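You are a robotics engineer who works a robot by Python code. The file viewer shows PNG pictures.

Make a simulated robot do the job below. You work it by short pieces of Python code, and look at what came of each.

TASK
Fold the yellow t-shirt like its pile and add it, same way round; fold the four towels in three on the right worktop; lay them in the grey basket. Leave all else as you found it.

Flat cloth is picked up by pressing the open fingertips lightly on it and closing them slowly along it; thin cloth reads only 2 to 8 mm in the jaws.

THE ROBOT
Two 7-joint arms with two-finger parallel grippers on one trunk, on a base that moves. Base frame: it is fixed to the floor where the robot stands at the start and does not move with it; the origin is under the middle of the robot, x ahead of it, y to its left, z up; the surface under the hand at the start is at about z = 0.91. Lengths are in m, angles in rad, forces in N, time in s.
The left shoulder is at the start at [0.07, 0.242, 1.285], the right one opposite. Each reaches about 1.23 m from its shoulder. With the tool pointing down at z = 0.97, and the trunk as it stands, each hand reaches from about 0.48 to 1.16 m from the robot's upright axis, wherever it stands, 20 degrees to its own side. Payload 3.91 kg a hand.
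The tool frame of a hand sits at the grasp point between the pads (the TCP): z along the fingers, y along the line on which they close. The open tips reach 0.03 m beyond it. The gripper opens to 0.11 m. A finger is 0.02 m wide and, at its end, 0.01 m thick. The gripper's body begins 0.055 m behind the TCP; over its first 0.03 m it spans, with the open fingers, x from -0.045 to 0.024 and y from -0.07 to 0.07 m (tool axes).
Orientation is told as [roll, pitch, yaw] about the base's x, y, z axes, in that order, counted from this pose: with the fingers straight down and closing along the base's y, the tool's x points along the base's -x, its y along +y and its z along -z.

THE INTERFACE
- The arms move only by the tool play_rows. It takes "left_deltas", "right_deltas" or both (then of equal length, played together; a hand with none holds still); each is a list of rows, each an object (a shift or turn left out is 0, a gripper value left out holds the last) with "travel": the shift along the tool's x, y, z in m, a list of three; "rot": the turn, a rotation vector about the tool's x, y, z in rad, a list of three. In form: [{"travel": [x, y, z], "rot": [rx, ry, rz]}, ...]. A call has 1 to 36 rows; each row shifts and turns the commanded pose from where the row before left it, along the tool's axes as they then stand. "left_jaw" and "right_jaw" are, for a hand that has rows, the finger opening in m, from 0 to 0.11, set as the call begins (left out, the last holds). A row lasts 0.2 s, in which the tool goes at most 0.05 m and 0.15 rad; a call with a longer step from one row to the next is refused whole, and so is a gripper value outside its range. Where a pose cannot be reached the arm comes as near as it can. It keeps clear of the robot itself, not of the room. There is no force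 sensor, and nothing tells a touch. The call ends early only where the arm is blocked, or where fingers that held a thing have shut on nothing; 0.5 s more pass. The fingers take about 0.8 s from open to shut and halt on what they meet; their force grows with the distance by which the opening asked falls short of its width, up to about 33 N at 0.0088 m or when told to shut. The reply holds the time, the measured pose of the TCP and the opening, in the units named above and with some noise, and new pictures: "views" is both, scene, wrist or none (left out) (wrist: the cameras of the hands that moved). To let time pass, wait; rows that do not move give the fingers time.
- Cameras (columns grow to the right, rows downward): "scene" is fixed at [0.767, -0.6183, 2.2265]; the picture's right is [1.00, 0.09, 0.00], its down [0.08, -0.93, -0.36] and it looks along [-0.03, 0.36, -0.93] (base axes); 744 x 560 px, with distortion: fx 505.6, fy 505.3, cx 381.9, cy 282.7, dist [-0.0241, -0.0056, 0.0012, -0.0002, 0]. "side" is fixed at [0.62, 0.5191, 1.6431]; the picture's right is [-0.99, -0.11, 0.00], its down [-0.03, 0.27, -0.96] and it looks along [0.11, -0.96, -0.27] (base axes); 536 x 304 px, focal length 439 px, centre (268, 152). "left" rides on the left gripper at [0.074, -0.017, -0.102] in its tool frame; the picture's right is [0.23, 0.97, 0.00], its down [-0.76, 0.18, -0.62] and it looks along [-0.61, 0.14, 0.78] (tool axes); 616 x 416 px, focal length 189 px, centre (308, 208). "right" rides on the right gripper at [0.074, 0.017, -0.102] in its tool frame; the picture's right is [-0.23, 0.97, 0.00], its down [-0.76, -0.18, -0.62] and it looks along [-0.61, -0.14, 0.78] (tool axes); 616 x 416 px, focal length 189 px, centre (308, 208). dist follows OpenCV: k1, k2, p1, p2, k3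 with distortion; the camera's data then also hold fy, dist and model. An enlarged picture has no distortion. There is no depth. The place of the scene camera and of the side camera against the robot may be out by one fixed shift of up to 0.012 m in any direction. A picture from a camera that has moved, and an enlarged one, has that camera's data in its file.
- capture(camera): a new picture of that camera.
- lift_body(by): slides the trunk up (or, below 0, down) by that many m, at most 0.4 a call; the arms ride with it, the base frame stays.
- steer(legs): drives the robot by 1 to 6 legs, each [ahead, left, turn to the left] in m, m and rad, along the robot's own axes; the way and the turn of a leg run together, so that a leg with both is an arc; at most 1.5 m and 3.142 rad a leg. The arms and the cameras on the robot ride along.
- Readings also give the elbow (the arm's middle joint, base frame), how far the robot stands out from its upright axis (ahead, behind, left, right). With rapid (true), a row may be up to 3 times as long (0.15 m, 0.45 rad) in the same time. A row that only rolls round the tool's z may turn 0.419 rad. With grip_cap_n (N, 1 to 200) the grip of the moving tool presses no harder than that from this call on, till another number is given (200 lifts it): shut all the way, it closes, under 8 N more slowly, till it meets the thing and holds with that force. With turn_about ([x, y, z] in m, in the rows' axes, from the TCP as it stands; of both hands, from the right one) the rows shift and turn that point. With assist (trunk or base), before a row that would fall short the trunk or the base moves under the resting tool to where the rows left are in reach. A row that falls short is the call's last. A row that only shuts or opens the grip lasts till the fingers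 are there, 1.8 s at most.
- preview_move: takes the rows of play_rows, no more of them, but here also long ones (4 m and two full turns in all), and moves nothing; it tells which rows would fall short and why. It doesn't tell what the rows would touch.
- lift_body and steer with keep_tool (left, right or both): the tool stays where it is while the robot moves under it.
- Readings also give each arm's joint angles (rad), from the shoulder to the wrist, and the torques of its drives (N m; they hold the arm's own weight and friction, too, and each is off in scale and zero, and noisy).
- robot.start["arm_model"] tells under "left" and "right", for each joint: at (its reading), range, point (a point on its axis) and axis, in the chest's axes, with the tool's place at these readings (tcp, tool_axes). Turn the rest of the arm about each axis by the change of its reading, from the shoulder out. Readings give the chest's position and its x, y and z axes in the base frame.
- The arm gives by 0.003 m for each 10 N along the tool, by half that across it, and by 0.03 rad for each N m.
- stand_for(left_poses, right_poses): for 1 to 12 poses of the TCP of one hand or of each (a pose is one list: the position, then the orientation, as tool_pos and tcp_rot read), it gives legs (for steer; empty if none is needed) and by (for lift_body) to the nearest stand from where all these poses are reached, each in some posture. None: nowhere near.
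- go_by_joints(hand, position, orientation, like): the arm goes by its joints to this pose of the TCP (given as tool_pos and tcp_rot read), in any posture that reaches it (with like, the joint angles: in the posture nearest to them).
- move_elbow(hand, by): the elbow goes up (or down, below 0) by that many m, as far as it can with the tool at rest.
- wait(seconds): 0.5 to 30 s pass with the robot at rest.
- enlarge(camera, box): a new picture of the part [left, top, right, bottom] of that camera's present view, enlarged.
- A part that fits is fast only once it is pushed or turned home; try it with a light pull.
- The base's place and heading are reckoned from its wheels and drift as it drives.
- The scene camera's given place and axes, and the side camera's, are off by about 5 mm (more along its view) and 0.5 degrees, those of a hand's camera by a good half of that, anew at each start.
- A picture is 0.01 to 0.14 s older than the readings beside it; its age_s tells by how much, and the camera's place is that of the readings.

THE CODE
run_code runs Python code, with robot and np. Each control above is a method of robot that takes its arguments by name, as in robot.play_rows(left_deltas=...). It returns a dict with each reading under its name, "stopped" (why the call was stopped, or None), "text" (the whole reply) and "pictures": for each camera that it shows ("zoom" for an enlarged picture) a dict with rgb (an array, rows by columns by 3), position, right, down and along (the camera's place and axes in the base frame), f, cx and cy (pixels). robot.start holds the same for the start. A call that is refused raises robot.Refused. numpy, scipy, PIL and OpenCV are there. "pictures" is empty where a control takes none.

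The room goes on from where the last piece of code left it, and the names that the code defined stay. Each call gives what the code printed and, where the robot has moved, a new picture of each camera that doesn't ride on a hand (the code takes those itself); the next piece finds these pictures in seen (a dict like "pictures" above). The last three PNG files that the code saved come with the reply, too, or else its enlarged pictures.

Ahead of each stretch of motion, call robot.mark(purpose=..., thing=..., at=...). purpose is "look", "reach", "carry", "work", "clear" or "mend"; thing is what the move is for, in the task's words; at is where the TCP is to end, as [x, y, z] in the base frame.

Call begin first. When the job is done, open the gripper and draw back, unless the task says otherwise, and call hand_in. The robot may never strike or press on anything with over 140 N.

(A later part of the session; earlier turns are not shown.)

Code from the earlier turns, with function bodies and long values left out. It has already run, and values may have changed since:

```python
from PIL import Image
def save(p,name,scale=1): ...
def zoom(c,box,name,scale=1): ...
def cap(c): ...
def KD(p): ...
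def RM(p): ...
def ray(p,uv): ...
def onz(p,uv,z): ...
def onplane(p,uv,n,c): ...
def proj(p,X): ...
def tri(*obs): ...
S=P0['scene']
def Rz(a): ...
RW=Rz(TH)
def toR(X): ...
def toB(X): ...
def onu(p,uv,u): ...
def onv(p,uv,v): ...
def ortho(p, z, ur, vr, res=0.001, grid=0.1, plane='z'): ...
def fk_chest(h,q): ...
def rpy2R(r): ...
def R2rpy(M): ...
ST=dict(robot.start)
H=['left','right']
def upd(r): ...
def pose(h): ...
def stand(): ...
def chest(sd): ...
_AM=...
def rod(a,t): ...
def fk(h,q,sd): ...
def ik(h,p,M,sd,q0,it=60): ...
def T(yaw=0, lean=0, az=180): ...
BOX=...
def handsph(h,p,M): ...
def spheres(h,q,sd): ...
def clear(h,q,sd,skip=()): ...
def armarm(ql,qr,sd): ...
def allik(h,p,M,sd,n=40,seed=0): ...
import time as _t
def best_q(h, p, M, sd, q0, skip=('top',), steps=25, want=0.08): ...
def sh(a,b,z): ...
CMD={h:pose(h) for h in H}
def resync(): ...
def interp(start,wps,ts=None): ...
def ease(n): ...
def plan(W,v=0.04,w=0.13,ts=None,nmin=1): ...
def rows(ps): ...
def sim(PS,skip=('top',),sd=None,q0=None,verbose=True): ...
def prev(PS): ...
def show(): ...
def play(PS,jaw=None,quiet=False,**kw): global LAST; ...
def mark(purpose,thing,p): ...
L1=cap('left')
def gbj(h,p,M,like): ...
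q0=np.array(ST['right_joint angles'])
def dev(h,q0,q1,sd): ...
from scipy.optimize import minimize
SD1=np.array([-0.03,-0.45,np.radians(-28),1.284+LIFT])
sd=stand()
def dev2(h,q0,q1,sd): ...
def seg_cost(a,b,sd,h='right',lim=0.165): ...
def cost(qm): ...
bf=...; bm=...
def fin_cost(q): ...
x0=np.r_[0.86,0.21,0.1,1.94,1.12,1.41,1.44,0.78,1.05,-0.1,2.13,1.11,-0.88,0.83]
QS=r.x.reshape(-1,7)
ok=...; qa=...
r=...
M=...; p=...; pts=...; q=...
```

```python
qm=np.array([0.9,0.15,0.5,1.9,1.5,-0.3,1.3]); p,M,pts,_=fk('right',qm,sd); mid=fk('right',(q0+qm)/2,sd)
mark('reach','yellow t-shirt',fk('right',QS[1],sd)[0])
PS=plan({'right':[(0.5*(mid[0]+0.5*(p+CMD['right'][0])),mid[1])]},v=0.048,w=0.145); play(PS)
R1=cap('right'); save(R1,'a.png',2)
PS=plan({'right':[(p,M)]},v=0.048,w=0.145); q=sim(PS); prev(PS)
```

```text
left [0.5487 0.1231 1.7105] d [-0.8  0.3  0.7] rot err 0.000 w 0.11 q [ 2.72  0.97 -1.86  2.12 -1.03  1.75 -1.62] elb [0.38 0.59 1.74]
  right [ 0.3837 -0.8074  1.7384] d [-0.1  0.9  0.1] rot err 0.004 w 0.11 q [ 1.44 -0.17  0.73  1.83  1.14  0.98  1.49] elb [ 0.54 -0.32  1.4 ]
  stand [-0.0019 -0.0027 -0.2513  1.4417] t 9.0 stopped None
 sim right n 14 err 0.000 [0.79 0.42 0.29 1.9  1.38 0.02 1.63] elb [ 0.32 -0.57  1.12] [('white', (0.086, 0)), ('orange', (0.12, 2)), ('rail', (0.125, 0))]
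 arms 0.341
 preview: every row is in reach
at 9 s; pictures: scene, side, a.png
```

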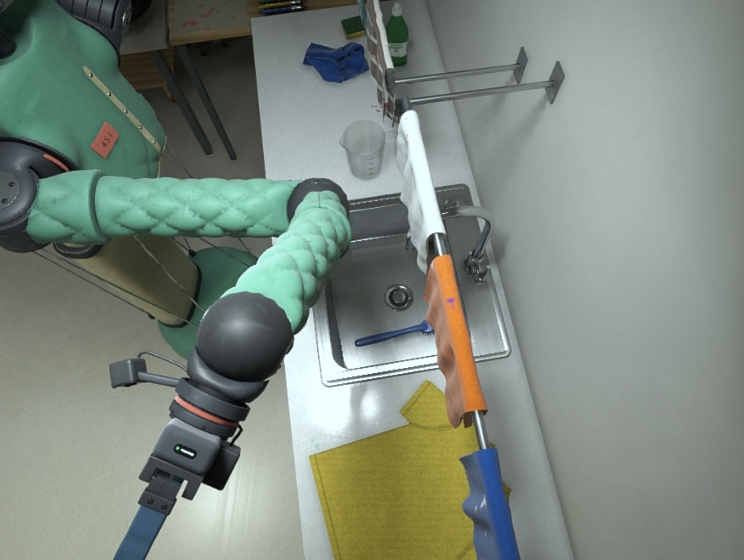

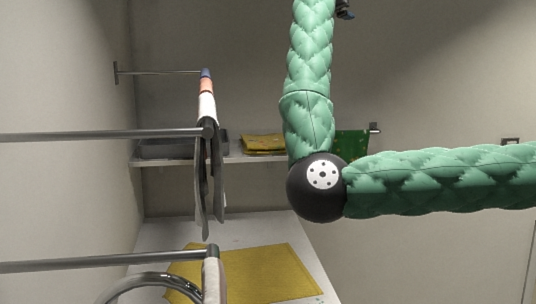

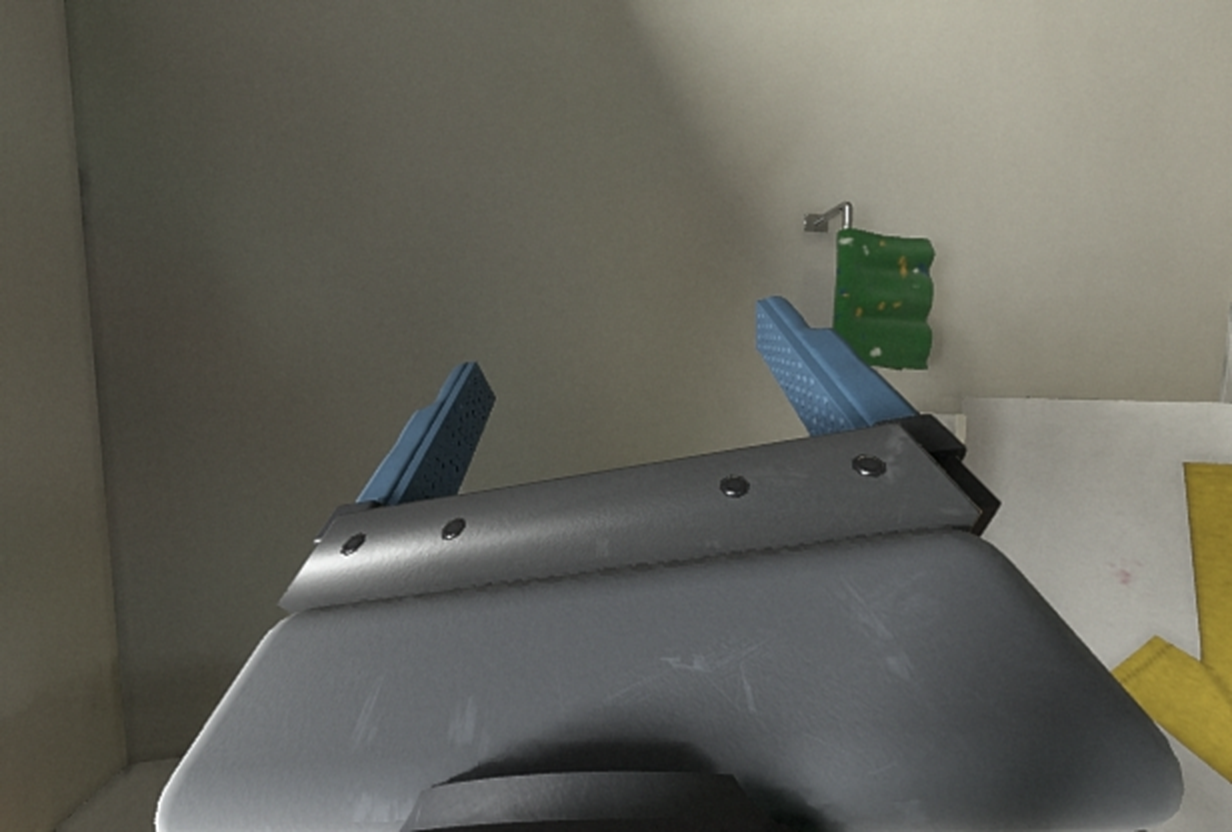

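```python
qn=np.array(ST['right_joint angles']); sd=stand(); print(dev2('right',qn,QS[1],sd))
PS=plan({'right':[(p,M)]},v=0.048,w=0.145)
PS={'right':PS['right'][:12]}; q=sim(PS); print(dev2('right',q['right'],QS[1],sd),min(min(clear('right',q['right']+(QS[1]-q['right'])*s,sd).values()) for s in np.linspace(0,1,12)))
play(PS)
qn=np.array(ST['right_joint angles']); d=dev2('right',qn,QS[1],sd); cl=min(min(clear('right',qn+(QS[1]-qn)*s,sd).values()) for s in np.linspace(0,1,12)); print(d,cl)
if cl>0.05:
    try:
        p,M,_,_=fk('right',QS[1],sd); gbj('right',p,M,QS[1]); R2=cap('right'); save(R2,'a.png',2)
    except robot.Refused as ex: print('refused',ex)
```

```text
0.29243017907525803
 sim right n 11 err 0.000 [0.89 0.15 0.45 1.92 1.3  0.04 1.54] elb [ 0.41 -0.46  1.13] [('white', (0.086, 0)), ('orange', (0.12, 2)), ('rail', (0.125, 0))]
 arms 0.341
0.11717518717480656 0.11950107808309147
  left [0.5487 0.1218 1.7107] d [-0.8 -1.   0.9] rot err 0.000 w 0.11 q [ 2.72  0.97 -1.86  2.12 -1.03  1.75 -1.62] elb [0.38 0.59 1.74]
  right [ 0.5267 -0.7517  1.7437] d [ 0.3 -1.6  0. ] rot err 0.004 w 0.11 q [0.89 0.15 0.45 1.92 1.29 0.04 1.55] elb [ 0.4  -0.46  1.14]
  stand [-0.0019 -0.0027 -0.2513  1.4417] t 11.8 stopped None
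0.11742967465709661 0.11982370836479588
  left [0.5483 0.1195 1.711 ] d [-1.2 -3.3  1.2] rot err 0.003 w 0.11 q [ 2.71  0.97 -1.86  2.12 -1.04  1.74 -1.62] elb [0.38 0.59 1.74]
  right [ 0.5722 -0.5323  1.4785] d [ 0.4  0.3 -0.3] rot err 0.004 w 0.11 q [-0.26  1.78  0.36  2.13  2.44 -0.41  0.84] elb [-0.06 -0.78  1.56]
  stand [-0.0019 -0.0027 -0.2513  1.4436] t 19.2 stopped None
at 19 s; pictures: scene, side, a.png
```

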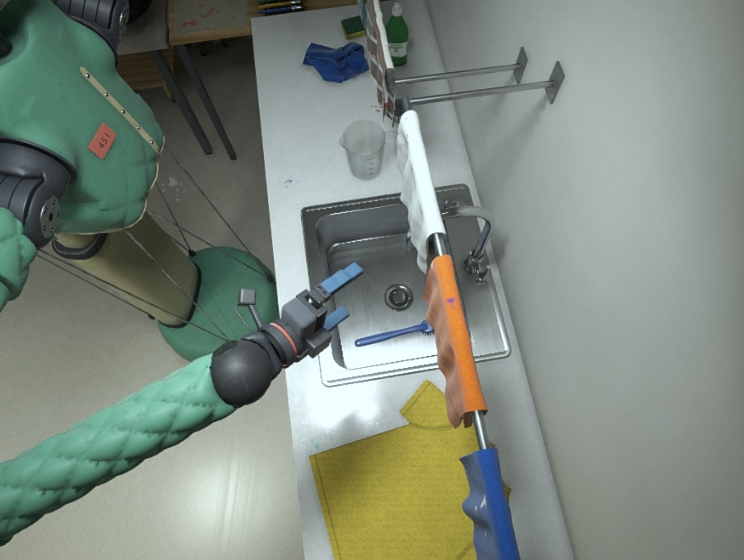

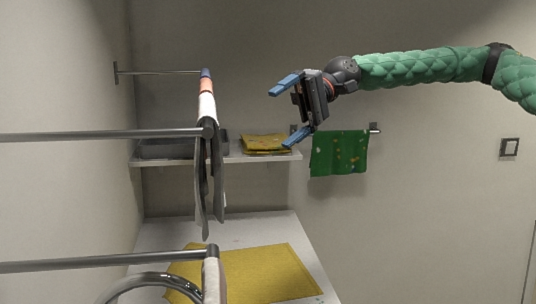

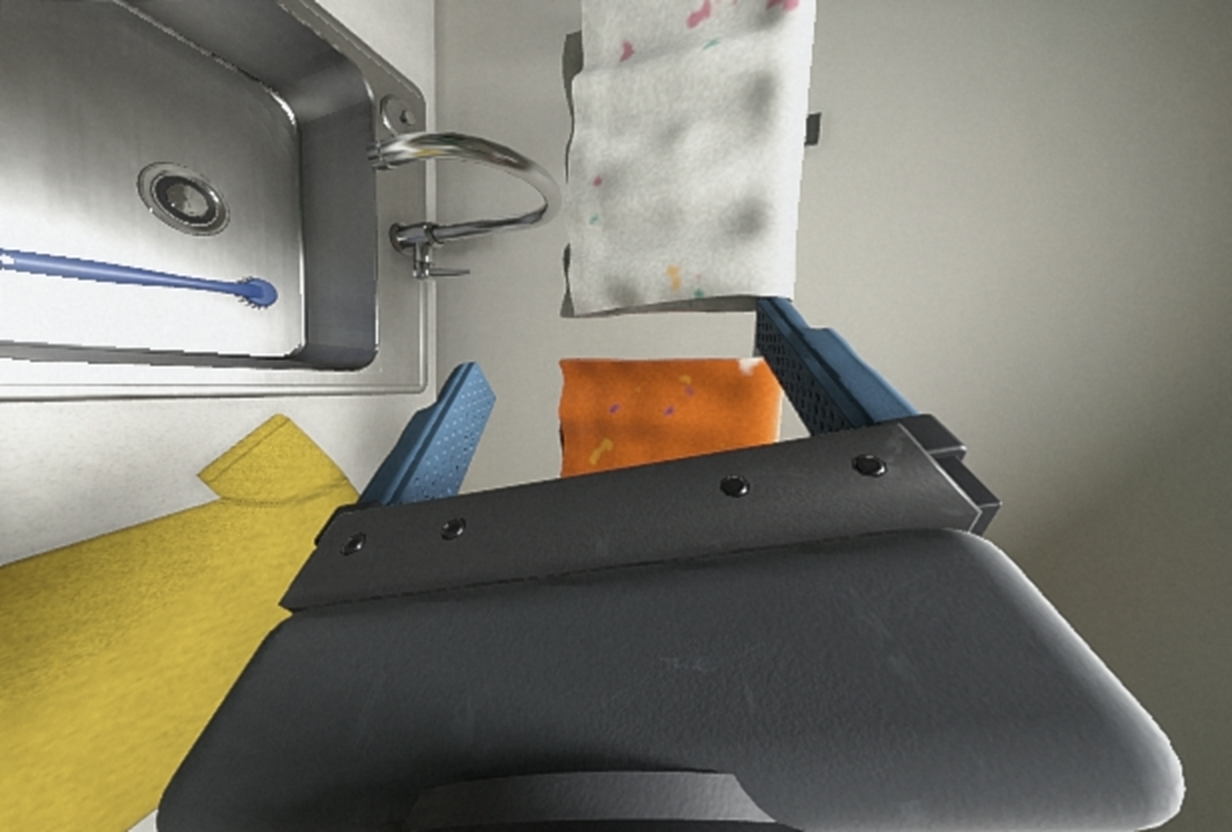

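```python
R2=cap('right')
upd(robot.move_elbow(hand='right',by=-0.36)); show()
def leg(sd0,sd1):
    # one arc leg along own axes
    d=Rz(-sd0[2])[:2,:2]@(sd1[:2]-sd0[:2]); th=sd1[2]-sd0[2]
    if abs(th)<1e-6: return [d[0],d[1],0.]
    Vm=np.array([[np.sin(th),-(1-np.cos(th))],[1-np.cos(th),np.sin(th)]])/th
    a=np.linalg.solve(Vm,d); return [float(a[0]),float(a[1]),float(th)]
def drive_check(sd1,skip=('top',),via=None):
    sd0=stand(); worst={}
    for s in np.linspace(0,1,15):
        sd_=sd0+(sd1-sd0)*s
        for h in H:
            for k,d in clear(h,ST[h+'_joint angles'],sd_,skip).items(): worst[(h,k)]=min(worst.get((h,k),9),round(float(d),3))
    print(sorted(worst.items(),key=lambda x:x[1])[:5])
SD1=np.array([-0.03,-0.45,np.radians(-28),1.444]); drive_check(SD1,()); print(leg(stand(),SD1))
```

```text
left [0.5482 0.1191 1.7112] d [-1.3 -3.7  1.4] rot err 0.003 w 0.11 q [ 2.71  0.97 -1.87  2.12 -1.04  1.74 -1.62] elb [0.38 0.59 1.74]
  right [ 0.5715 -0.5328  1.4791] d [-0.3 -0.1  0.3] rot err 0.003 w 0.11 q [-1.    1.66  1.19  2.13  2.14 -0.54  1.08] elb [-0.05 -0.79  1.48]
  stand [-0.0019 -0.0027 -0.2513  1.4439] t 21.7 stopped None
[(('right', 'wallR'), 0.08), (('right', 'orange'), 0.134), (('right', 'rail'), 0.154), (('right', 'white'), 0.169), (('right', 'blue'), 0.184)]
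[0.13590467194403982, -0.42817864785675624, -0.23736477827122882]
at 22 s; pictures: scene, side
```

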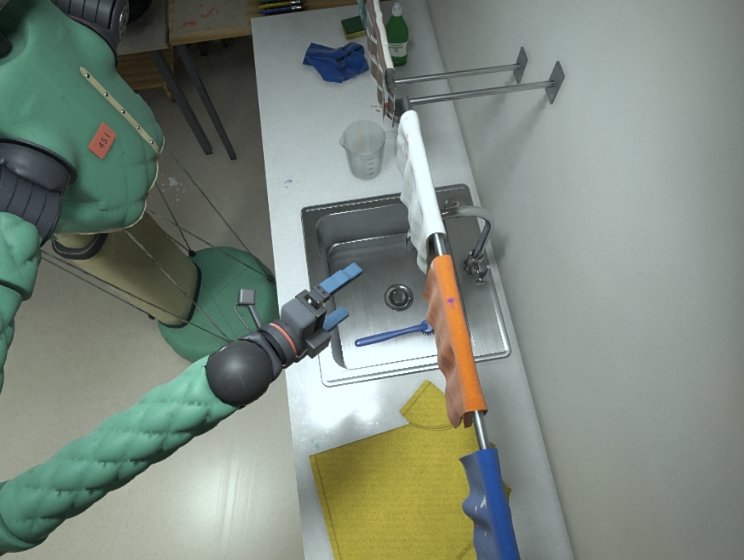

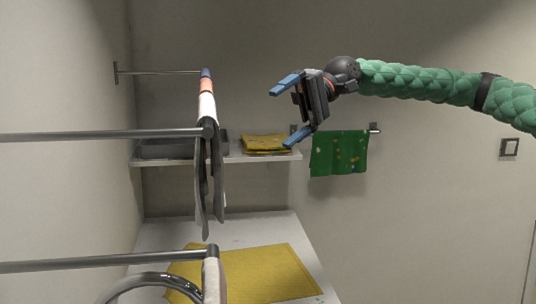

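```python
sd=stand(); qn=np.array(ST['right_joint angles'])
for pr,Mr in [(np.array([0.57,-0.48,1.42]),T(-28,38,150)),(np.array([0.58,-0.50,1.40]),T(-20,30,160))]:
    print(pr)
    for q in sorted(allik('right',pr,Mr,sd,60),key=lambda q:q[0]):
        if q[5]<0: print(q.round(2),fk('right',q,SD1)[0].round(2),fk('right',q,SD1)[2][3].round(2),round(dev2('right',qn,q,sd),2),np.round(dev('right',qn,q,sd)[:2],2),round(min(min(clear('right',qn+(q-qn)*s,sd).values()) for s in np.linspace(0,1,12)),3))
```

```text
[ 0.57 -0.48  1.42]
[-1.13  1.98  1.36  2.29  1.18 -1.49  1.37] [ 0.41 -1.05  1.42] [-0.1  -1.23  1.54] 0.05 [0.02 0.01] 0.106
[-1.11  1.98  1.34  2.29  1.18 -1.48  1.37] [ 0.41 -1.05  1.42] [-0.1  -1.23  1.55] 0.05 [0.02 0.01] 0.106
[-0.33  2.41  0.35  2.29  1.34 -0.86  1.59] [ 0.41 -1.05  1.42] [-0.09 -1.09  1.82] 0.1 [0.07 0.02] 0.087
[-0.32  2.43  0.33  2.29  1.34 -0.84  1.59] [ 0.41 -1.05  1.42] [-0.08 -1.08  1.83] 0.1 [0.07 0.02] 0.086
[-0.3   2.49  0.28  2.29  1.35 -0.78  1.61] [ 0.41 -1.05  1.42] [-0.08 -1.06  1.85] 0.11 [0.08 0.02] 0.083
[-0.3   2.49  0.28  2.29  1.35 -0.78  1.61] [ 0.41 -1.05  1.42] [-0.08 -1.06  1.85] 0.11 [0.08 0.02] 0.083
[-0.29  2.5   0.27  2.29  1.35 -0.76  1.62] [ 0.41 -1.05  1.42] [-0.07 -1.05  1.85] 0.11 [0.08 0.02] 0.082
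[-0.28  2.54  0.25  2.29  1.36 -0.72  1.63] [ 0.41 -1.05  1.42] [-0.07 -1.04  1.87] 0.12 [0.09 0.02] 0.08
[ 1.01  0.93 -0.59  2.29  0.92 -1.98  1.09] [ 0.41 -1.05  1.42] [-0.   -1.21  1.29] 0.17 [0.17 0.08] 0.106
[ 1.01  0.94 -0.59  2.29  0.92 -1.98  1.09] [ 0.41 -1.05  1.42] [-0.   -1.21  1.29] 0.17 [0.17 0.08] 0.106
[ 1.02  0.94 -0.6   2.29  0.92 -1.97  1.09] [ 0.41 -1.05  1.42] [-0.01 -1.22  1.29] 0.16 [0.16 0.08] 0.106
[ 1.03  0.95 -0.62  2.29  0.93 -1.96  1.1 ] [ 0.41 -1.05  1.42] [-0.01 -1.22  1.3 ] 0.16 [0.16 0.07] 0.106
[ 1.07  0.98 -0.67  2.29  0.95 -1.93  1.13] [ 0.41 -1.05  1.42] [-0.02 -1.22  1.31] 0.16 [0.16 0.07] 0.106
[ 1.65  1.16 -1.36  2.29  1.12 -1.63  1.31] [ 0.41 -1.05  1.42] [-0.08 -1.24  1.47] 0.11 [0.11 0.06] 0.106
[ 2.33  1.11 -2.14  2.29  1.22 -1.34  1.43] [ 0.41 -1.05  1.42] [-0.11 -1.21  1.62] 0.09 [0.09 0.06] 0.099
[ 2.42  1.08 -2.25  2.29  1.24 -1.29  1.45] [ 0.41 -1.05  1.42] [-0.11 -1.2   1.64] 0.1 [0.09 0.06] 0.095
[ 2.44  1.07 -2.28  2.29  1.24 -1.27  1.45] [ 0.41 -1.05  1.42] [-0.11 -1.2   1.65] 0.11 [0.09 0.06] 0.093
[ 2.58  0.99 -2.45  2.29  1.27 -1.17  1.49] [ 0.41 -1.05  1.42] [-0.11 -1.18  1.69] 0.14 [0.12 0.06] 0.086
[ 2.59  0.99 -2.46  2.29  1.27 -1.17  1.49] [ 0.41 -1.05  1.42] [-0.11 -1.18  1.7 ] 0.14 [0.12 0.06] 0.086
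[ 0.58 -0.5   1.4 ]
[-1.13  1.95  1.33  2.21  1.33 -1.38  1.14] [ 0.42 -1.07  1.4 ] [-0.11 -1.23  1.54] 0.03 [0.02 0.  ] 0.095
[-1.1   1.95  1.3   2.21  1.33 -1.37  1.14] [ 0.42 -1.07  1.4 ] [-0.11 -1.23  1.54] 0.03 [0.02 0.  ] 0.095
[-0.41  2.27  0.42  2.21  1.51 -0.88  1.22] [ 0.42 -1.07  1.4 ] [-0.11 -1.14  1.76] 0.08 [0.06 0.01] 0.086
[-0.32  2.46  0.23  2.21  1.59 -0.66  1.23] [ 0.42 -1.07  1.4 ] [-0.08 -1.07  1.84] 0.11 [0.09 0.01] 0.075
[-0.31  2.49  0.21  2.21  1.6  -0.63  1.23] [ 0.42 -1.07  1.4 ] [-0.07 -1.06  1.84] 0.11 [0.09 0.02] 0.073
[ 0.91  0.91 -0.47  2.21  1.03 -1.96  0.9 ] [ 0.42 -1.07  1.4 ] [-0.01 -1.2   1.26] 0.17 [0.17 0.06] 0.095
[ 0.93  0.93 -0.49  2.21  1.05 -1.94  0.91] [ 0.42 -1.07  1.4 ] [-0.01 -1.21  1.27] 0.16 [0.16 0.06] 0.095
[ 0.94  0.94 -0.51  2.21  1.06 -1.92  0.93] [ 0.42 -1.07  1.4 ] [-0.02 -1.21  1.27] 0.16 [0.16 0.06] 0.095
[ 0.98  0.98 -0.56  2.21  1.08 -1.89  0.95] [ 0.42 -1.07  1.4 ] [-0.03 -1.22  1.29] 0.16 [0.15 0.06] 0.095
[ 1.06  1.04 -0.68  2.21  1.13 -1.81  0.99] [ 0.42 -1.07  1.4 ] [-0.05 -1.23  1.33] 0.14 [0.14 0.05] 0.095
[ 1.57  1.19 -1.3   2.21  1.26 -1.55  1.09] [ 0.42 -1.07  1.4 ] [-0.09 -1.24  1.45] 0.11 [0.1  0.04] 0.095
[ 2.41  1.11 -2.27  2.21  1.4  -1.19  1.18] [ 0.42 -1.07  1.4 ] [-0.12 -1.21  1.62] 0.09 [0.08 0.04] 0.086
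[ 2.41  1.11 -2.28  2.21  1.4  -1.19  1.18] [ 0.42 -1.07  1.4 ] [-0.12 -1.21  1.63] 0.09 [0.08 0.04] 0.085
[ 2.42  1.11 -2.29  2.21  1.4  -1.19  1.18] [ 0.42 -1.07  1.4 ] [-0.12 -1.21  1.63] 0.09 [0.08 0.04] 0.085
[ 2.57  1.03 -2.49  2.21  1.44 -1.07  1.2 ] [ 0.42 -1.07  1.4 ] [-0.12 -1.19  1.68] 0.13 [0.12 0.05] 0.076
[ 2.58  1.02 -2.5   2.21  1.44 -1.06  1.2 ] [ 0.42 -1.07  1.4 ] [-0.12 -1.18  1.68] 0.13 [0.12 0.05] 0.075
at 22 s; pictures: none, as the robot has not moved
```

```python
pr=np.array([0.58,-0.50,1.38]);Mr=T(-20,30,160)
ql,e=ik('right',pr,Mr,sd,[1.2,1.1,-0.85,2.22,1.15,-1.75,1.0]); print(ql,dev('right',qn,ql,sd)[:2])
try:
    gbj('right',pr,Mr,ql)
except robot.Refused as ex: print('refused',ex)
drive_check(SD1,())
```

```text
[ 1.1562  1.1126 -0.8514  2.2215  1.1497 -1.7001  1.0284] (np.float64(0.12395131308660748), np.float64(0.03801187251403815))
  left [0.5483 0.1199 1.7109] d [-1.2 -2.9  1.1] rot err 0.003 w 0.11 q [ 2.72  0.97 -1.87  2.12 -1.04  1.74 -1.62] elb [0.38 0.59 1.75]
  right [ 0.5801 -0.5002  1.3804] d [ 0.1 -0.2  0.4] rot err 0.004 w 0.11 q [ 1.56  1.2  -1.33  2.22  1.24 -1.52  1.1 ] elb [ 0.11 -0.79  1.45]
  stand [-0.0019 -0.0027 -0.2513  1.4445] t 32.7 stopped None
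[(('right', 'wallR'), 0.047), (('right', 'white'), 0.095), (('right', 'orange'), 0.103), (('right', 'rail'), 0.124), (('right', 'grail'), 0.159)]
at 33 s; pictures: scene, side
```

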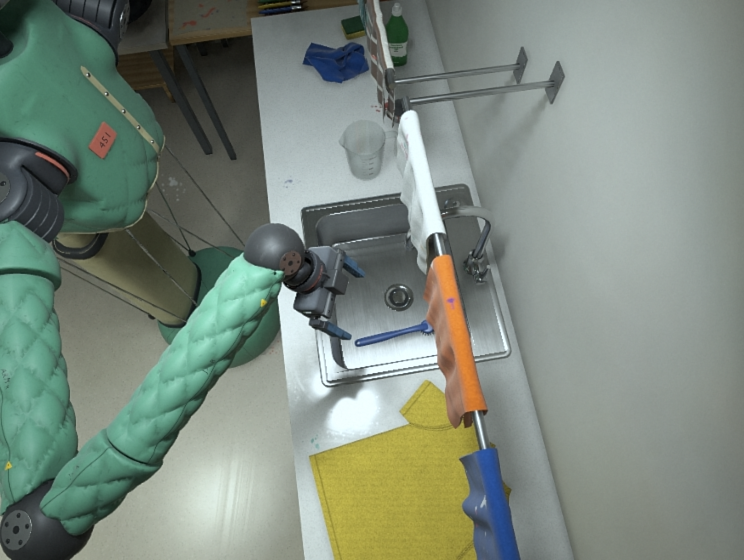

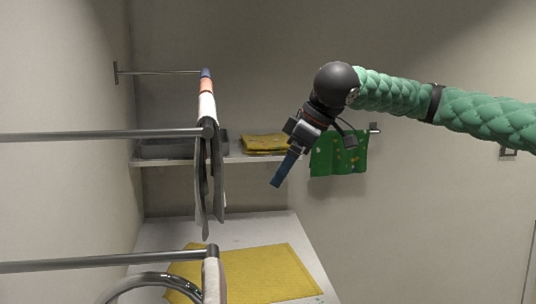

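```python
def simseq(seq,sd,q=None,skip=('top',)):
    global CMD
    keep=dict(CMD); q={h:np.array(ST[h+'_joint angles']) for h in H} if q is None else q
    for h in H: CMD[h]=fk(h,q[h],sd)[:2]
    try:
        for name,W in seq:
            PS=plan(W,v=0.05,w=0.15); print(name); q=sim(PS,skip=skip,sd=sd,q0=q)
            for h in W: CMD[h]=W[h][-1]
    finally: CMD.update(keep)
    return q
seq=[('pre',{'left':[([0.56,-0.55,1.25],T(5,20)),(sh(.32,.22,.10),T(8))],'right':[([0.40,-0.9,1.3],T(-10,20)),(sh(.02,.145,.10),T(8))]}),
('g1',{'left':[(sh(.32,.22,.03),T(8))],'right':[(sh(.02,.145,.03),T(8))]}),
('f1',{'left':[(sh(.32,.13,.15),T(8,15,-82)),(sh(.32,-.02,.04),T(8,35,-82))],'right':[(sh(.02,.12,.09),T(8,15,-82)),(sh(.02,.06,.04),T(8,35,-82))]}),
('g2',{'left':[(sh(.32,-.1,.1),T(8,15,-82)),(sh(.32,-.20,.03),T(8,15,188))],'right':[(sh(.02,-.05,.1),T(8,15,-82)),(sh(.02,-.12,.03),T(8,25,188))]}),
('f2',{'left':[(sh(.32,-.09,.15),T(8,20,110)),(sh(.32,.07,.04),T(8,40,98))],'right':[(sh(.02,-.07,.09),T(8,25,130)),(sh(.02,0,.04),T(8,40,98))]}),
('gh',{'left':[(sh(.2,.15,.12),T(50,20,98)),(sh(.02,.09,.03),T(98,15,98))],'right':[(sh(.02,-.04,.1),T(50,20,140)),(sh(.02,-.05,.03),T(98,10,-82))]}),
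('h',{'left':[(sh(.2,.09,.18),T(98,15,98)),(sh(.42,.09,.04),T(98,15,98))],'right':[(sh(.2,-.05,.18),T(98,10,-82)),(sh(.42,-.05,.04),T(98,10,-82))]})]
for sd_ in [np.array([-0.02,-0.44,np.radians(-30),1.444])]:
    drive_check(sd_,()); simseq(seq,sd_)
```

```text
[(('right', 'wallR'), 0.06), (('right', 'white'), 0.095), (('right', 'orange'), 0.103), (('right', 'rail'), 0.124), (('right', 'grail'), 0.17)]
pre
 sim left n 22 err 0.000 [ 1.72  0.67 -2.26  1.79 -1.58  0.96 -1.39] elb [ 0.71 -0.22  1.48] [('white', (-0.06, 22)), ('rail', (-0.049, 20)), ('brkL', (-0.039, 20))]
 sim right n 22 err 0.000 [ 1.21  0.62 -1.69  2.12  1.14 -1.45  0.89] elb [ 0.16 -1.15  1.28] [('green', (0.04, 19)), ('grail', (0.049, 19)), ('wallR', (0.058, 9))]
 arms 0.125
g1
 sim left n 2 err 0.000 [ 1.63  0.63 -2.28  1.72 -1.63  0.9  -1.38] elb [ 0.71 -0.24  1.44] [('white', (-0.062, 1)), ('rail', (-0.04, 0)), ('brkL', (-0.03, 0))]
 sim right n 2 err 0.000 [ 1.14  0.6  -1.74  2.05  1.05 -1.38  0.86] elb [ 0.16 -1.14  1.24] [('green', (0.06, 0)), ('grail', (0.07, 0)), ('shelf', (0.119, 0))]
 arms 0.141
f1
 sim left n 9 err 0.000 [ 1.46 -0.04 -2.26  0.77 -1.23  1.62 -1.73] elb [ 0.61 -0.58  1.35] [('white', (-0.062, 0)), ('orange', (-0.059, 6)), ('rail', (-0.052, 3))]
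 sim right n 9 err 0.000 [ 1.03  0.79 -1.54  1.85  1.71 -1.13  0.23] elb [ 0.05 -1.17  1.24] [('green', (0.034, 6)), ('grail', (0.042, 7)), ('shelf', (0.07, 9))]
 arms 0.137
g2
 sim left n 8 err 0.000 [ 1.4  -0.19 -2.22  0.56 -1.41  1.07 -1.65] elb [ 0.55 -0.64  1.33] [('orange', (-0.026, 3)), ('blue', (-0.01, 4)), ('shelf', (0.026, 6))]
 sim right n 8 err 0.000 [ 1.06  0.98 -1.58  1.9   0.95 -0.85  0.43] elb [-0.03 -1.2   1.28] [('shelf', (0.02, 4)), ('grail', (0.025, 4)), ('green', (0.03, 3))]
 arms 0.144
f2
 sim left n 10 err 0.000 [ 1.52  0.6  -2.18  1.63 -2.11  0.27 -1.02] elb [ 0.71 -0.26  1.39] [('white', (-0.062, 6)), ('orange', (-0.059, 5)), ('rail', (-0.029, 6))]
 sim right n 10 err 0.000 [ 1.13  0.62 -1.78  1.99  0.56 -1.84  0.82] elb [ 0.15 -1.14  1.24] [('grail', (0.023, 4)), ('green', (0.027, 6)), ('shelf', (0.055, 0))]
 arms 0.139
gh
 sim left n 14 err 0.000 [ 1.26  0.44 -1.87  1.96 -2.22  1.11  0.8 ] elb [ 0.68 -0.33  1.27] [('white', (-0.062, 0)), ('tap', (-0.019, 1)), ('orange', (0.021, 6))]
 sim right n 14 err 0.000 [ 1.33  0.8  -1.88  1.84  1.43 -1.09 -1.19] elb [ 0.08 -1.2   1.34] [('shelf', (0.027, 14)), ('green', (0.03, 5)), ('grail', (0.037, 5))]
 arms 0.027
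h
 sim left n 14 err 0.000 [ 1.33  0.6  -1.77  1.37 -1.69  0.94 -0.11] elb [ 0.7  -0.25  1.32] [('white', (-0.062, 4)), ('tap', (-0.037, 14)), ('orange', (-0.03, 8))]
 sim right n 14 err 0.000 [ 1.3   0.01 -1.72  0.59  1.72 -1.27 -1.68] elb [ 0.4  -0.92  1.29] [('shelf', (0.019, 2)), ('blue', (0.026, 9)), ('green', (0.038, 0))]
 arms 0.027
at 33 s; pictures: none, as the robot has not moved
```

```python
print('tap',toR(tri((S,(476,264)),(R2,(408/2,238/2)))[0]),toR(tri((S,(412,243)),(R2,(372/2,155/2)))[0]),toR(tri((L1,(180/2,130/2)),(R2,(552/2,195/2)))[0]))
dB=0.10
seq=[('pre',{'left':[([0.50,-0.55,1.25],T(5,20)),(sh(.32,.22,.10),T(8))],'right':[([0.36,-0.9,1.3],T(-10,20)),(sh(.02,.145,.10),T(8))]}),
('g1',{'left':[(sh(.32,.22,.03),T(8))],'right':[(sh(.02,.145,.03),T(8))]}),
('f1',{'left':[(sh(.32,.22+dB,.08),T(8)),(sh(.32,.13+dB,.15),T(8,15,-82)),(sh(.32,-.02+dB,.04),T(8,35,-82))],'right':[(sh(.02,.145+dB,.06),T(8)),(sh(.02,.12+dB,.09),T(8,15,-82)),(sh(.02,.06+dB,.04),T(8,35,-82))]}),
('g2',{'left':[(sh(.32,-.1+dB,.1),T(8,15,-82)),(sh(.32,-.22+dB,.03),T(8))],'right':[(sh(.02,-.05+dB,.1),T(8,15,-82)),(sh(.02,-.145+dB,.03),T(8))]}),
('f2',{'left':[(sh(.32,-.11+dB,.15),T(8,20,98)),(sh(.32,.05+dB,.04),T(8,40,98))],'right':[(sh(.02,-.09+dB,.09),T(8,20,98)),(sh(.02,-.02+dB,.04),T(8,40,98))]}),
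('gh',{'left':[(sh(.2,.15+dB,.12),T(50,20,98)),(sh(.02,.07+dB,.03),T(98,15,98))],'right':[(sh(.02,-.04+dB,.1),T(50,20,140)),(sh(.02,-.07+dB,.03),T(98,10,-82))]}),
('h',{'left':[(sh(.2,.07+dB,.18),T(98,15,98)),(sh(.42,.07+dB,.04),T(98,15,98))],'right':[(sh(.2,-.07+dB,.18),T(98,10,-82)),(sh(.42,-.07+dB,.04),T(98,10,-82))]})]
for sd_ in [np.array([-0.15,-0.46,np.radians(-22),1.444])]:
    drive_check(sd_,()); simseq(seq,sd_)
```

```text
tap [ 0.9426 -0.2875  0.9122] [ 0.7507 -0.2828  1.1   ] [ 0.8092 -0.3166  1.2553]
[(('right', 'wallR'), 0.035), (('right', 'white'), 0.095), (('right', 'orange'), 0.103), (('right', 'rail'), 0.124), (('right', 'grail'), 0.174)]
pre
 sim left n 23 err 0.000 [ 1.64  0.49 -2.16  1.41 -1.41  1.03 -1.76] elb [ 0.56 -0.23  1.45] [('white', (0.004, 23)), ('orange', (0.008, 23)), ('tap', (0.052, 23))]
 sim right n 23 err 0.000 [ 1.24  0.6  -1.64  1.92  1.21 -1.42  0.84] elb [ 0.14 -1.13  1.29] [('wallR', (0.035, 1)), ('green', (0.049, 20)), ('grail', (0.056, 19))]
 arms 0.124
g1
 sim left n 2 err 0.000 [ 1.55  0.46 -2.18  1.33 -1.43  0.97 -1.78] elb [ 0.56 -0.25  1.41] [('white', (0.004, 0)), ('orange', (0.008, 0)), ('tap', (0.03, 2))]
 sim right n 2 err 0.000 [ 1.17  0.58 -1.68  1.85  1.14 -1.35  0.81] elb [ 0.14 -1.12  1.25] [('green', (0.078, 0)), ('grail', (0.088, 0)), ('shelf', (0.136, 0))]
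 arms 0.141
f1
 sim left n 12 err 0.000 [ 1.39 -0.1  -2.29  0.5  -1.3   1.63 -2.02] elb [ 0.47 -0.54  1.32] [('orange', (-0.019, 7)), ('white', (-0.012, 6)), ('tap', (0.002, 3))]
 sim right n 12 err 0.000 [ 0.99  0.67 -1.45  1.76  1.64 -1.12  0.41] elb [ 0.07 -1.14  1.2 ] [('green', (0.073, 11)), ('grail', (0.085, 10)), ('shelf', (0.131, 12))]
 arms 0.129
g2
 sim left n 8 err 0.035 [ 1.26 -0.26 -1.57  0.17 -1.71  1.22 -2.16] elb [ 0.4  -0.61  1.28] [('orange', (0.041, 4)), ('blue', (0.043, 4)), ('shelf', (0.122, 7))]
 sim right n 8 err 0.000 [ 1.17  0.76 -1.61  1.7   1.23 -1.3   0.47] elb [ 0.06 -1.18  1.28] [('green', (0.035, 6)), ('grail', (0.039, 6)), ('shelf', (0.062, 8))]
 arms 0.100
f2
 sim left n 10 err 0.035 [ 0.74  0.49 -0.85  1.38 -1.98  1.   -2.12] elb [ 0.42 -0.18  1.1 ] [('tap', (0.042, 10)), ('blue', (0.059, 4)), ('orange', (0.061, 4))]
 sim right n 10 err 0.000 [ 1.25  0.47 -1.86  1.82  0.75 -1.82  0.96] elb [ 0.19 -1.08  1.27] [('green', (0.036, 1)), ('grail', (0.042, 0)), ('shelf', (0.062, 0))]
 arms 0.100
gh
 sim left n 14 err 0.000 [ 0.47  0.37 -0.86  1.9  -2.51  1.63 -0.07] elb [ 0.31 -0.2   0.99] [('tap', (0.042, 0)), ('jug', (0.061, 5)), ('orange', (0.118, 5))]
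 sim right n 14 err 0.000 [ 1.37  0.7  -1.91  1.74  1.48 -1.05 -1.04] elb [ 0.11 -1.17  1.34] [('green', (0.063, 14)), ('grail', (0.071, 14)), ('shelf', (0.075, 14))]
 arms 0.027
h
 sim left n 14 err 0.000 [ 0.87  0.31 -0.7   1.03 -2.28  1.44 -0.67] elb [ 0.45 -0.29  1.13] [('tap', (0.023, 14)), ('orange', (0.041, 8)), ('wallB', (0.092, 14))]
 sim right n 14 err 0.031 [ 1.29 -0.17 -1.78  0.17  1.85 -1.25 -1.79] elb [ 0.35 -0.78  1.29] [('blue', (0.028, 8)), ('green', (0.063, 0)), ('shelf', (0.07, 2))]
 arms 0.027
at 33 s; pictures: none, as the robot has not moved
```

```python
BOX['tap']=([0.73,-0.36,0.91],[0.97,-0.24,1.27])
def track(paths,sd,q,skip=('top',)):
    # paths: list of dicts h->(p,M); returns worst clearance, error, min q4, final q
    q={h:np.array(q[h]) for h in H}; w=(9,''); er=0; m4=9; aa=9; lm=9
    for i,d in enumerate(paths):
        for h in d:
            q[h],e=ik(h,*d[h],sd,q[h],12); er=max(er,e); m4=min(m4,q[h][3])
            rg=_AM[h]['rg']; lm=min(lm,np.minimum(q[h]-rg[:,0],rg[:,1]-q[h]).min())
            c=clear(h,q[h],sd,skip); k=min(c,key=c.get)
            if c[k]<w[0]: w=(round(float(c[k]),3),h+' '+k+' %d'%i)
            ez=fk(h,q[h],sd)[2][3]; dz=np.linalg.norm([max(0.383-ez[0],0),max(ez[2]-0.91,0)])-0.062
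            if dz<w[0]: w=(round(float(dz),3),h+' elbow-top %d'%i)
    return w,round(float(er),3),round(float(m4),2),round(float(lm),2),q
def densify(seq,start,v=0.09,w=0.3):
    keep=dict(CMD); out=[]
    try:
        CMD.update(start)
        for name,W in seq:
            PS=plan(W,v=v,w=w); n=len(next(iter(PS.values())))
            out+=[{h:PS[h][i] for h in PS} for i in range(1,n)]
            for h in W: CMD[h]=W[h][-1]
    finally: CMD.update(keep)
    return out
qs={h:np.array(ST[h+'_joint angles']) for h in H}; res=[]; t0=_t.time()
for u0 in(-0.18,-0.12,-0.06):
  for v0 in(-0.52,-0.46,-0.40):
    for hd in(-28,-20,-12):
      for z in(1.30,1.38):
        sd_=np.array([u0,v0,np.radians(hd),z]); st={h:fk(h,qs[h],np.r_[sd_[:3],1.444])[:2] for h in H}
        w,er,m4,lm,q=track(densify(seq[:5],st),sd_,qs); res.append((w[0]-3*er-max(0,0.35-m4)*0.2,sd_,w,er,m4,lm))
res.sort(key=lambda r:-r[0]); print(_t.time()-t0)
for r in res[:10]: print(r)
```

```text
7.976304769515991
(-0.01599999999999999, array([-0.12  , -0.46  , -0.3491,  1.3   ]), (-0.014, 'left orange 17'), 0.0, 0.34, 0.02)
(-0.02, array([-0.18  , -0.52  , -0.4887,  1.3   ]), (-0.02, 'right wallR 0'), 0.0, 0.67, 0.1)
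(-0.022, array([-0.18  , -0.52  , -0.4887,  1.38  ]), (-0.022, 'right wallR 0'), 0.0, 0.52, 0.14)
(-0.022, array([-0.12  , -0.46  , -0.4887,  1.3   ]), (-0.022, 'left orange 16'), 0.0, 0.7, 0.07)
(-0.027, array([-0.06  , -0.46  , -0.2094,  1.3   ]), (-0.027, 'right green 24'), 0.0, 0.45, 0.02)
(-0.031, array([-0.12  , -0.52  , -0.4887,  1.3   ]), (-0.031, 'right green 22'), 0.0, 0.93, 0.04)
(-0.034, array([-0.12  , -0.52  , -0.4887,  1.38  ]), (-0.034, 'left orange 16'), 0.0, 0.84, 0.06)
(-0.034, array([-0.06  , -0.46  , -0.3491,  1.3   ]), (-0.034, 'left orange 17'), 0.0, 0.74, 0.06)
(-0.035, array([-0.12  , -0.46  , -0.4887,  1.38  ]), (-0.035, 'left orange 16'), 0.0, 0.57, 0.12)
(-0.039, array([-0.12  , -0.52  , -0.3491,  1.38  ]), (-0.039, 'right green 22'), 0.0, 0.61, 0.06)
at 33 s; pictures: none, as the robot has not moved
```

```python
def set_elbow(h,q,sd,z):
    q=np.array(q,float); p,M,pts,axs=fk(h,q,sd); rg=_AM[h]['rg']
    for i in range(80):
        pp,MM,pts,axs=fk(h,q,sd); dz=z-pts[3][2]
        if abs(dz)<0.005: break
        J=np.vstack([np.cross(axs,pp-pts).T,axs.T]); n=np.linalg.svd(J)[2][-1]
        g=(np.cross(axs[:3],pts[3]-pts[:3])[:,2])@n[:3]
        if abs(g)<0.01: break
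        q2=q+n*np.clip(dz/g,-0.15,0.15)
        if np.minimum(q2-rg[:,0],rg[:,1]-q2).min()<0.1 and np.minimum(q2-rg[:,0],rg[:,1]-q2).min()<np.minimum(q-rg[:,0],rg[:,1]-q).min(): break
        q,e=ik(h,p,M,sd,q2,8)
    return q
dB=0.07
seqS=[('g1',{'left':[(sh(.32,.22,.03),T(8))],'right':[(sh(.02,.145,.03),T(8))]}),
('f1',{'left':[(sh(.32,.22+dB,.08),T(8)),(sh(.32,.13+dB,.14),T(8,8,-82)),(sh(.32,-.02+dB,.04),T(8,28,-82))],'right':[(sh(.02,.145+dB,.06),T(8)),(sh(.02,.12+dB,.09),T(8,8,-82)),(sh(.02,.06+dB,.04),T(8,28,-82))]}),
('g2',{'left':[(sh(.32,-.1+dB,.1),T(8,15,-82)),(sh(.32,-.22+dB,.03),T(8))],'right':[(sh(.02,-.05+dB,.1),T(8,15,-82)),(sh(.02,-.145+dB,.03),T(8))]}),
('f2',{'left':[(sh(.32,-.11+dB,.14),T(8,20,98)),(sh(.32,.05+dB,.04),T(8,35,98))],'right':[(sh(.02,-.09+dB,.09),T(8,20,98)),(sh(.02,-.02+dB,.04),T(8,35,98))]})]
res=[]
for u0 in(-0.16,-0.11,-0.06):
  for v0 in(-0.50,-0.45,-0.40):
    for hd in(-34,-28,-22):
      for z in(1.32,1.38,1.444):
        sd_=np.array([u0,v0,np.radians(hd),z]); st={h:fk(h,qs[h],np.r_[sd_[:3],1.444])[:2] for h in H}
        w0,er,m4,lm,q=track(densify(seq[:1],st),sd_,qs)
        for ze in(1.15,1.25):
            q2=dict(q); q2['left']=set_elbow('left',q['left'],sd_,ze)
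            w,er,m4,lm,_=track(densify(seqS,{h:fk(h,q2[h],sd_)[:2] for h in H}),sd_,q2); res.append((round(min(w[0],0.06)-3*er-max(0,0.4-m4)*0.2+0.1*min(lm,0.15),3),sd_,ze,w,w0,er,m4,lm))
res.sort(key=lambda r:-r[0])
for r in res[:14]: print(r)
```

```text
(0.049, array([-0.16  , -0.5   , -0.5934,  1.444 ]), 1.25, (0.036, 'right grail 9'), (-0.008, 'left white 11'), 0.0, 0.39, 0.17)
(0.049, array([-0.11  , -0.45  , -0.5934,  1.444 ]), 1.15, (0.039, 'left tap 2'), (-0.036, 'left white 11'), 0.0, 0.41, 0.1)
(0.044, array([-0.16  , -0.5   , -0.5934,  1.444 ]), 1.15, (0.036, 'right grail 9'), (-0.008, 'left white 11'), 0.0, 0.39, 0.1)
(0.04, array([-0.16  , -0.5   , -0.5934,  1.38  ]), 1.25, (0.025, 'right grail 9'), (-0.0, 'left white 11'), 0.0, 0.59, 0.16)
(0.036, array([-0.16  , -0.5   , -0.5934,  1.32  ]), 1.25, (0.021, 'right green 11'), (0.005, 'right wallR 1'), 0.0, 0.69, 0.17)
(0.035, array([-0.11  , -0.45  , -0.5934,  1.444 ]), 1.25, (0.02, 'left tap 2'), (-0.036, 'left white 11'), 0.0, 0.41, 0.17)
(0.034, array([-0.11  , -0.45  , -0.5934,  1.38  ]), 1.15, (0.025, 'left tap 2'), (-0.025, 'left white 11'), 0.0, 0.6, 0.09)
(0.033, array([-0.16  , -0.5   , -0.5934,  1.38  ]), 1.15, (0.025, 'right grail 9'), (-0.0, 'left white 11'), 0.0, 0.59, 0.08)
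(0.031, array([-0.16  , -0.45  , -0.5934,  1.32  ]), 1.25, (0.028, 'left tap 2'), (0.009, 'left white 11'), 0.0, 0.34, 0.18)
(0.029, array([-0.16  , -0.5   , -0.5934,  1.32  ]), 1.15, (0.021, 'right green 11'), (0.005, 'right wallR 1'), 0.0, 0.69, 0.08)
(0.028, array([-0.16  , -0.45  , -0.5934,  1.32  ]), 1.15, (0.036, 'left tap 2'), (0.009, 'left white 11'), 0.0, 0.34, 0.04)
(0.028, array([-0.11  , -0.45  , -0.5934,  1.38  ]), 1.25, (0.013, 'left tap 2'), (-0.025, 'left white 11'), 0.0, 0.6, 0.16)
(0.028, array([-0.11  , -0.45  , -0.4887,  1.32  ]), 1.25, (0.013, 'left tap 2'), (-0.009, 'left white 11'), 0.0, 0.46, 0.16)
(0.027, array([-0.11  , -0.5   , -0.5934,  1.444 ]), 1.25, (0.013, 'right green 9'), (-0.032, 'left white 11'), 0.0, 0.72, 0.14)
at 33 s; pictures: none, as the robot has not moved
```

```python
SD1=np.array([-0.14,-0.46,np.radians(-35),1.444]); drive_check(SD1,())
def drive(sd1,**kw):
    r=upd(robot.steer(legs=[leg(stand(),sd1)],**kw)); resync(); show(); return r
mark('reach','yellow t-shirt',fk('right',ST['right_joint angles'],SD1)[0])
r=drive(SD1)
R3=cap('right');L3=cap('left'); save(R3,'a.png',2); save(L3,'b.png',2)
```

```text
[(('right', 'wallR'), 0.052), (('right', 'white'), 0.095), (('right', 'orange'), 0.103), (('right', 'rail'), 0.124), (('right', 'green'), 0.193)]
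  left [ 0.4243 -0.5254  1.7112] d [0. 0. 0.] rot err 0.000 w 0.11 q [ 2.72  0.97 -1.87  2.12 -1.04  1.74 -1.62] elb [ 0.42 -0.02  1.75]
  right [ 0.2459 -1.1195  1.3793] d [0. 0. 0.] rot err 0.000 w 0.11 q [ 1.56  1.2  -1.33  2.22  1.24 -1.52  1.1 ] elb [-0.29 -1.23  1.45]
  stand [-0.1302 -0.4516 -0.5993  1.4445] t 36.7 stopped None
at 37 s; pictures: scene, side, a.png, b.png
```

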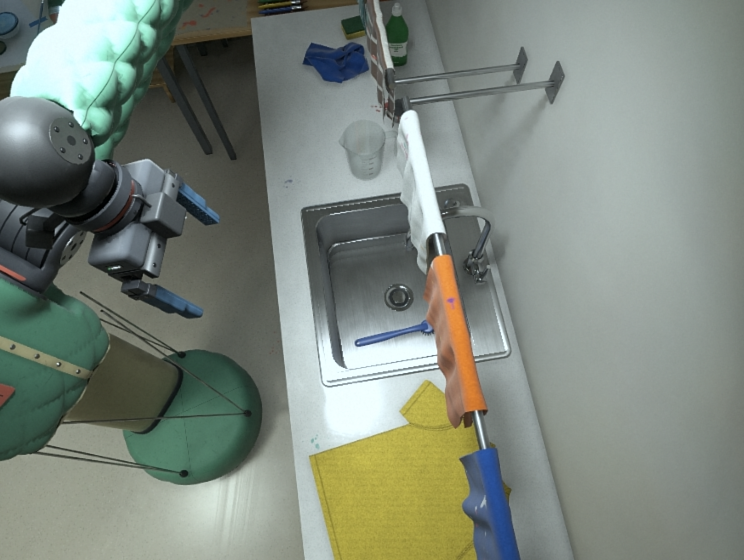

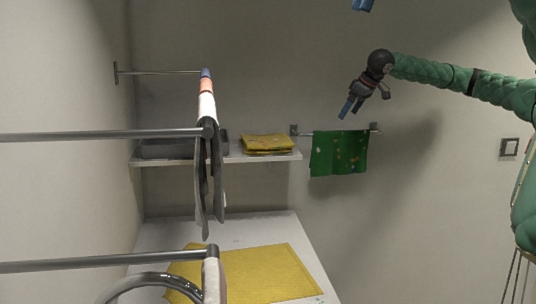

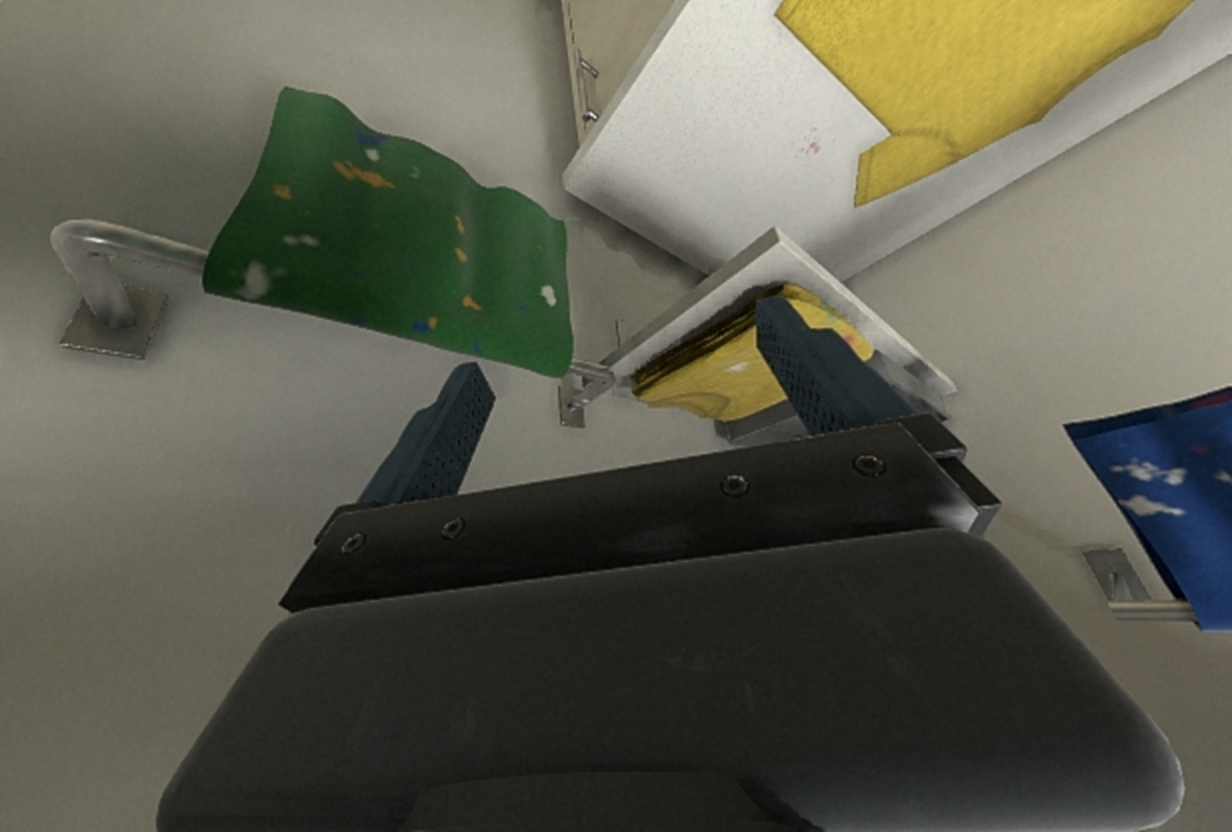

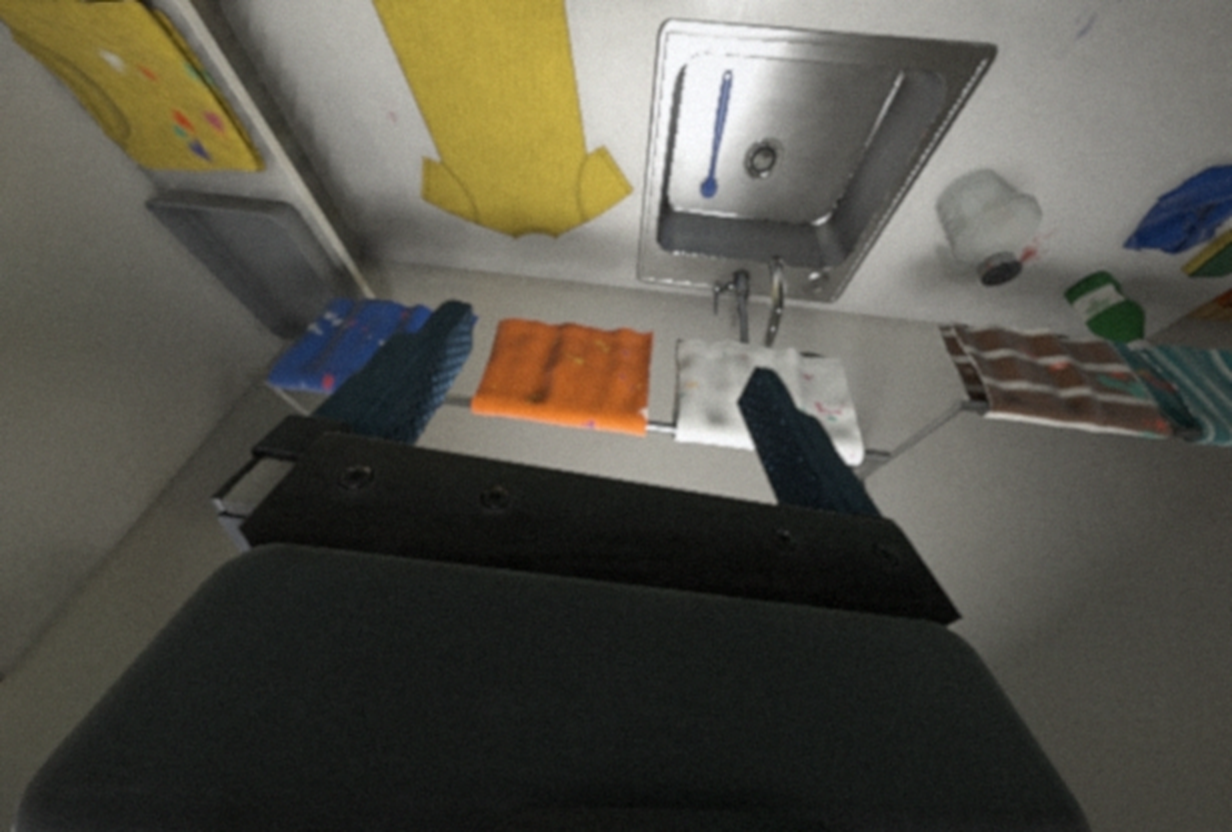

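```python
def enl(c,box): return robot.enlarge(camera=c,box=[int(round(b)) for b in box])['pictures']['zoom']
zL=enl('left',[0,0,190,180]); 
Image.fromarray(ortho(zL,1.26,(0.38,1.02),(-1.40,-1.05),res=0.0006,grid=0.05)).save('a.png')
zP=zoom('right',[305,125,445,220],'b.png',2)
zP2=zoom('left',[0,0,140,95],'c.png',2)
```

```text
at 37 s; pictures: a.png, b.png, c.png
```

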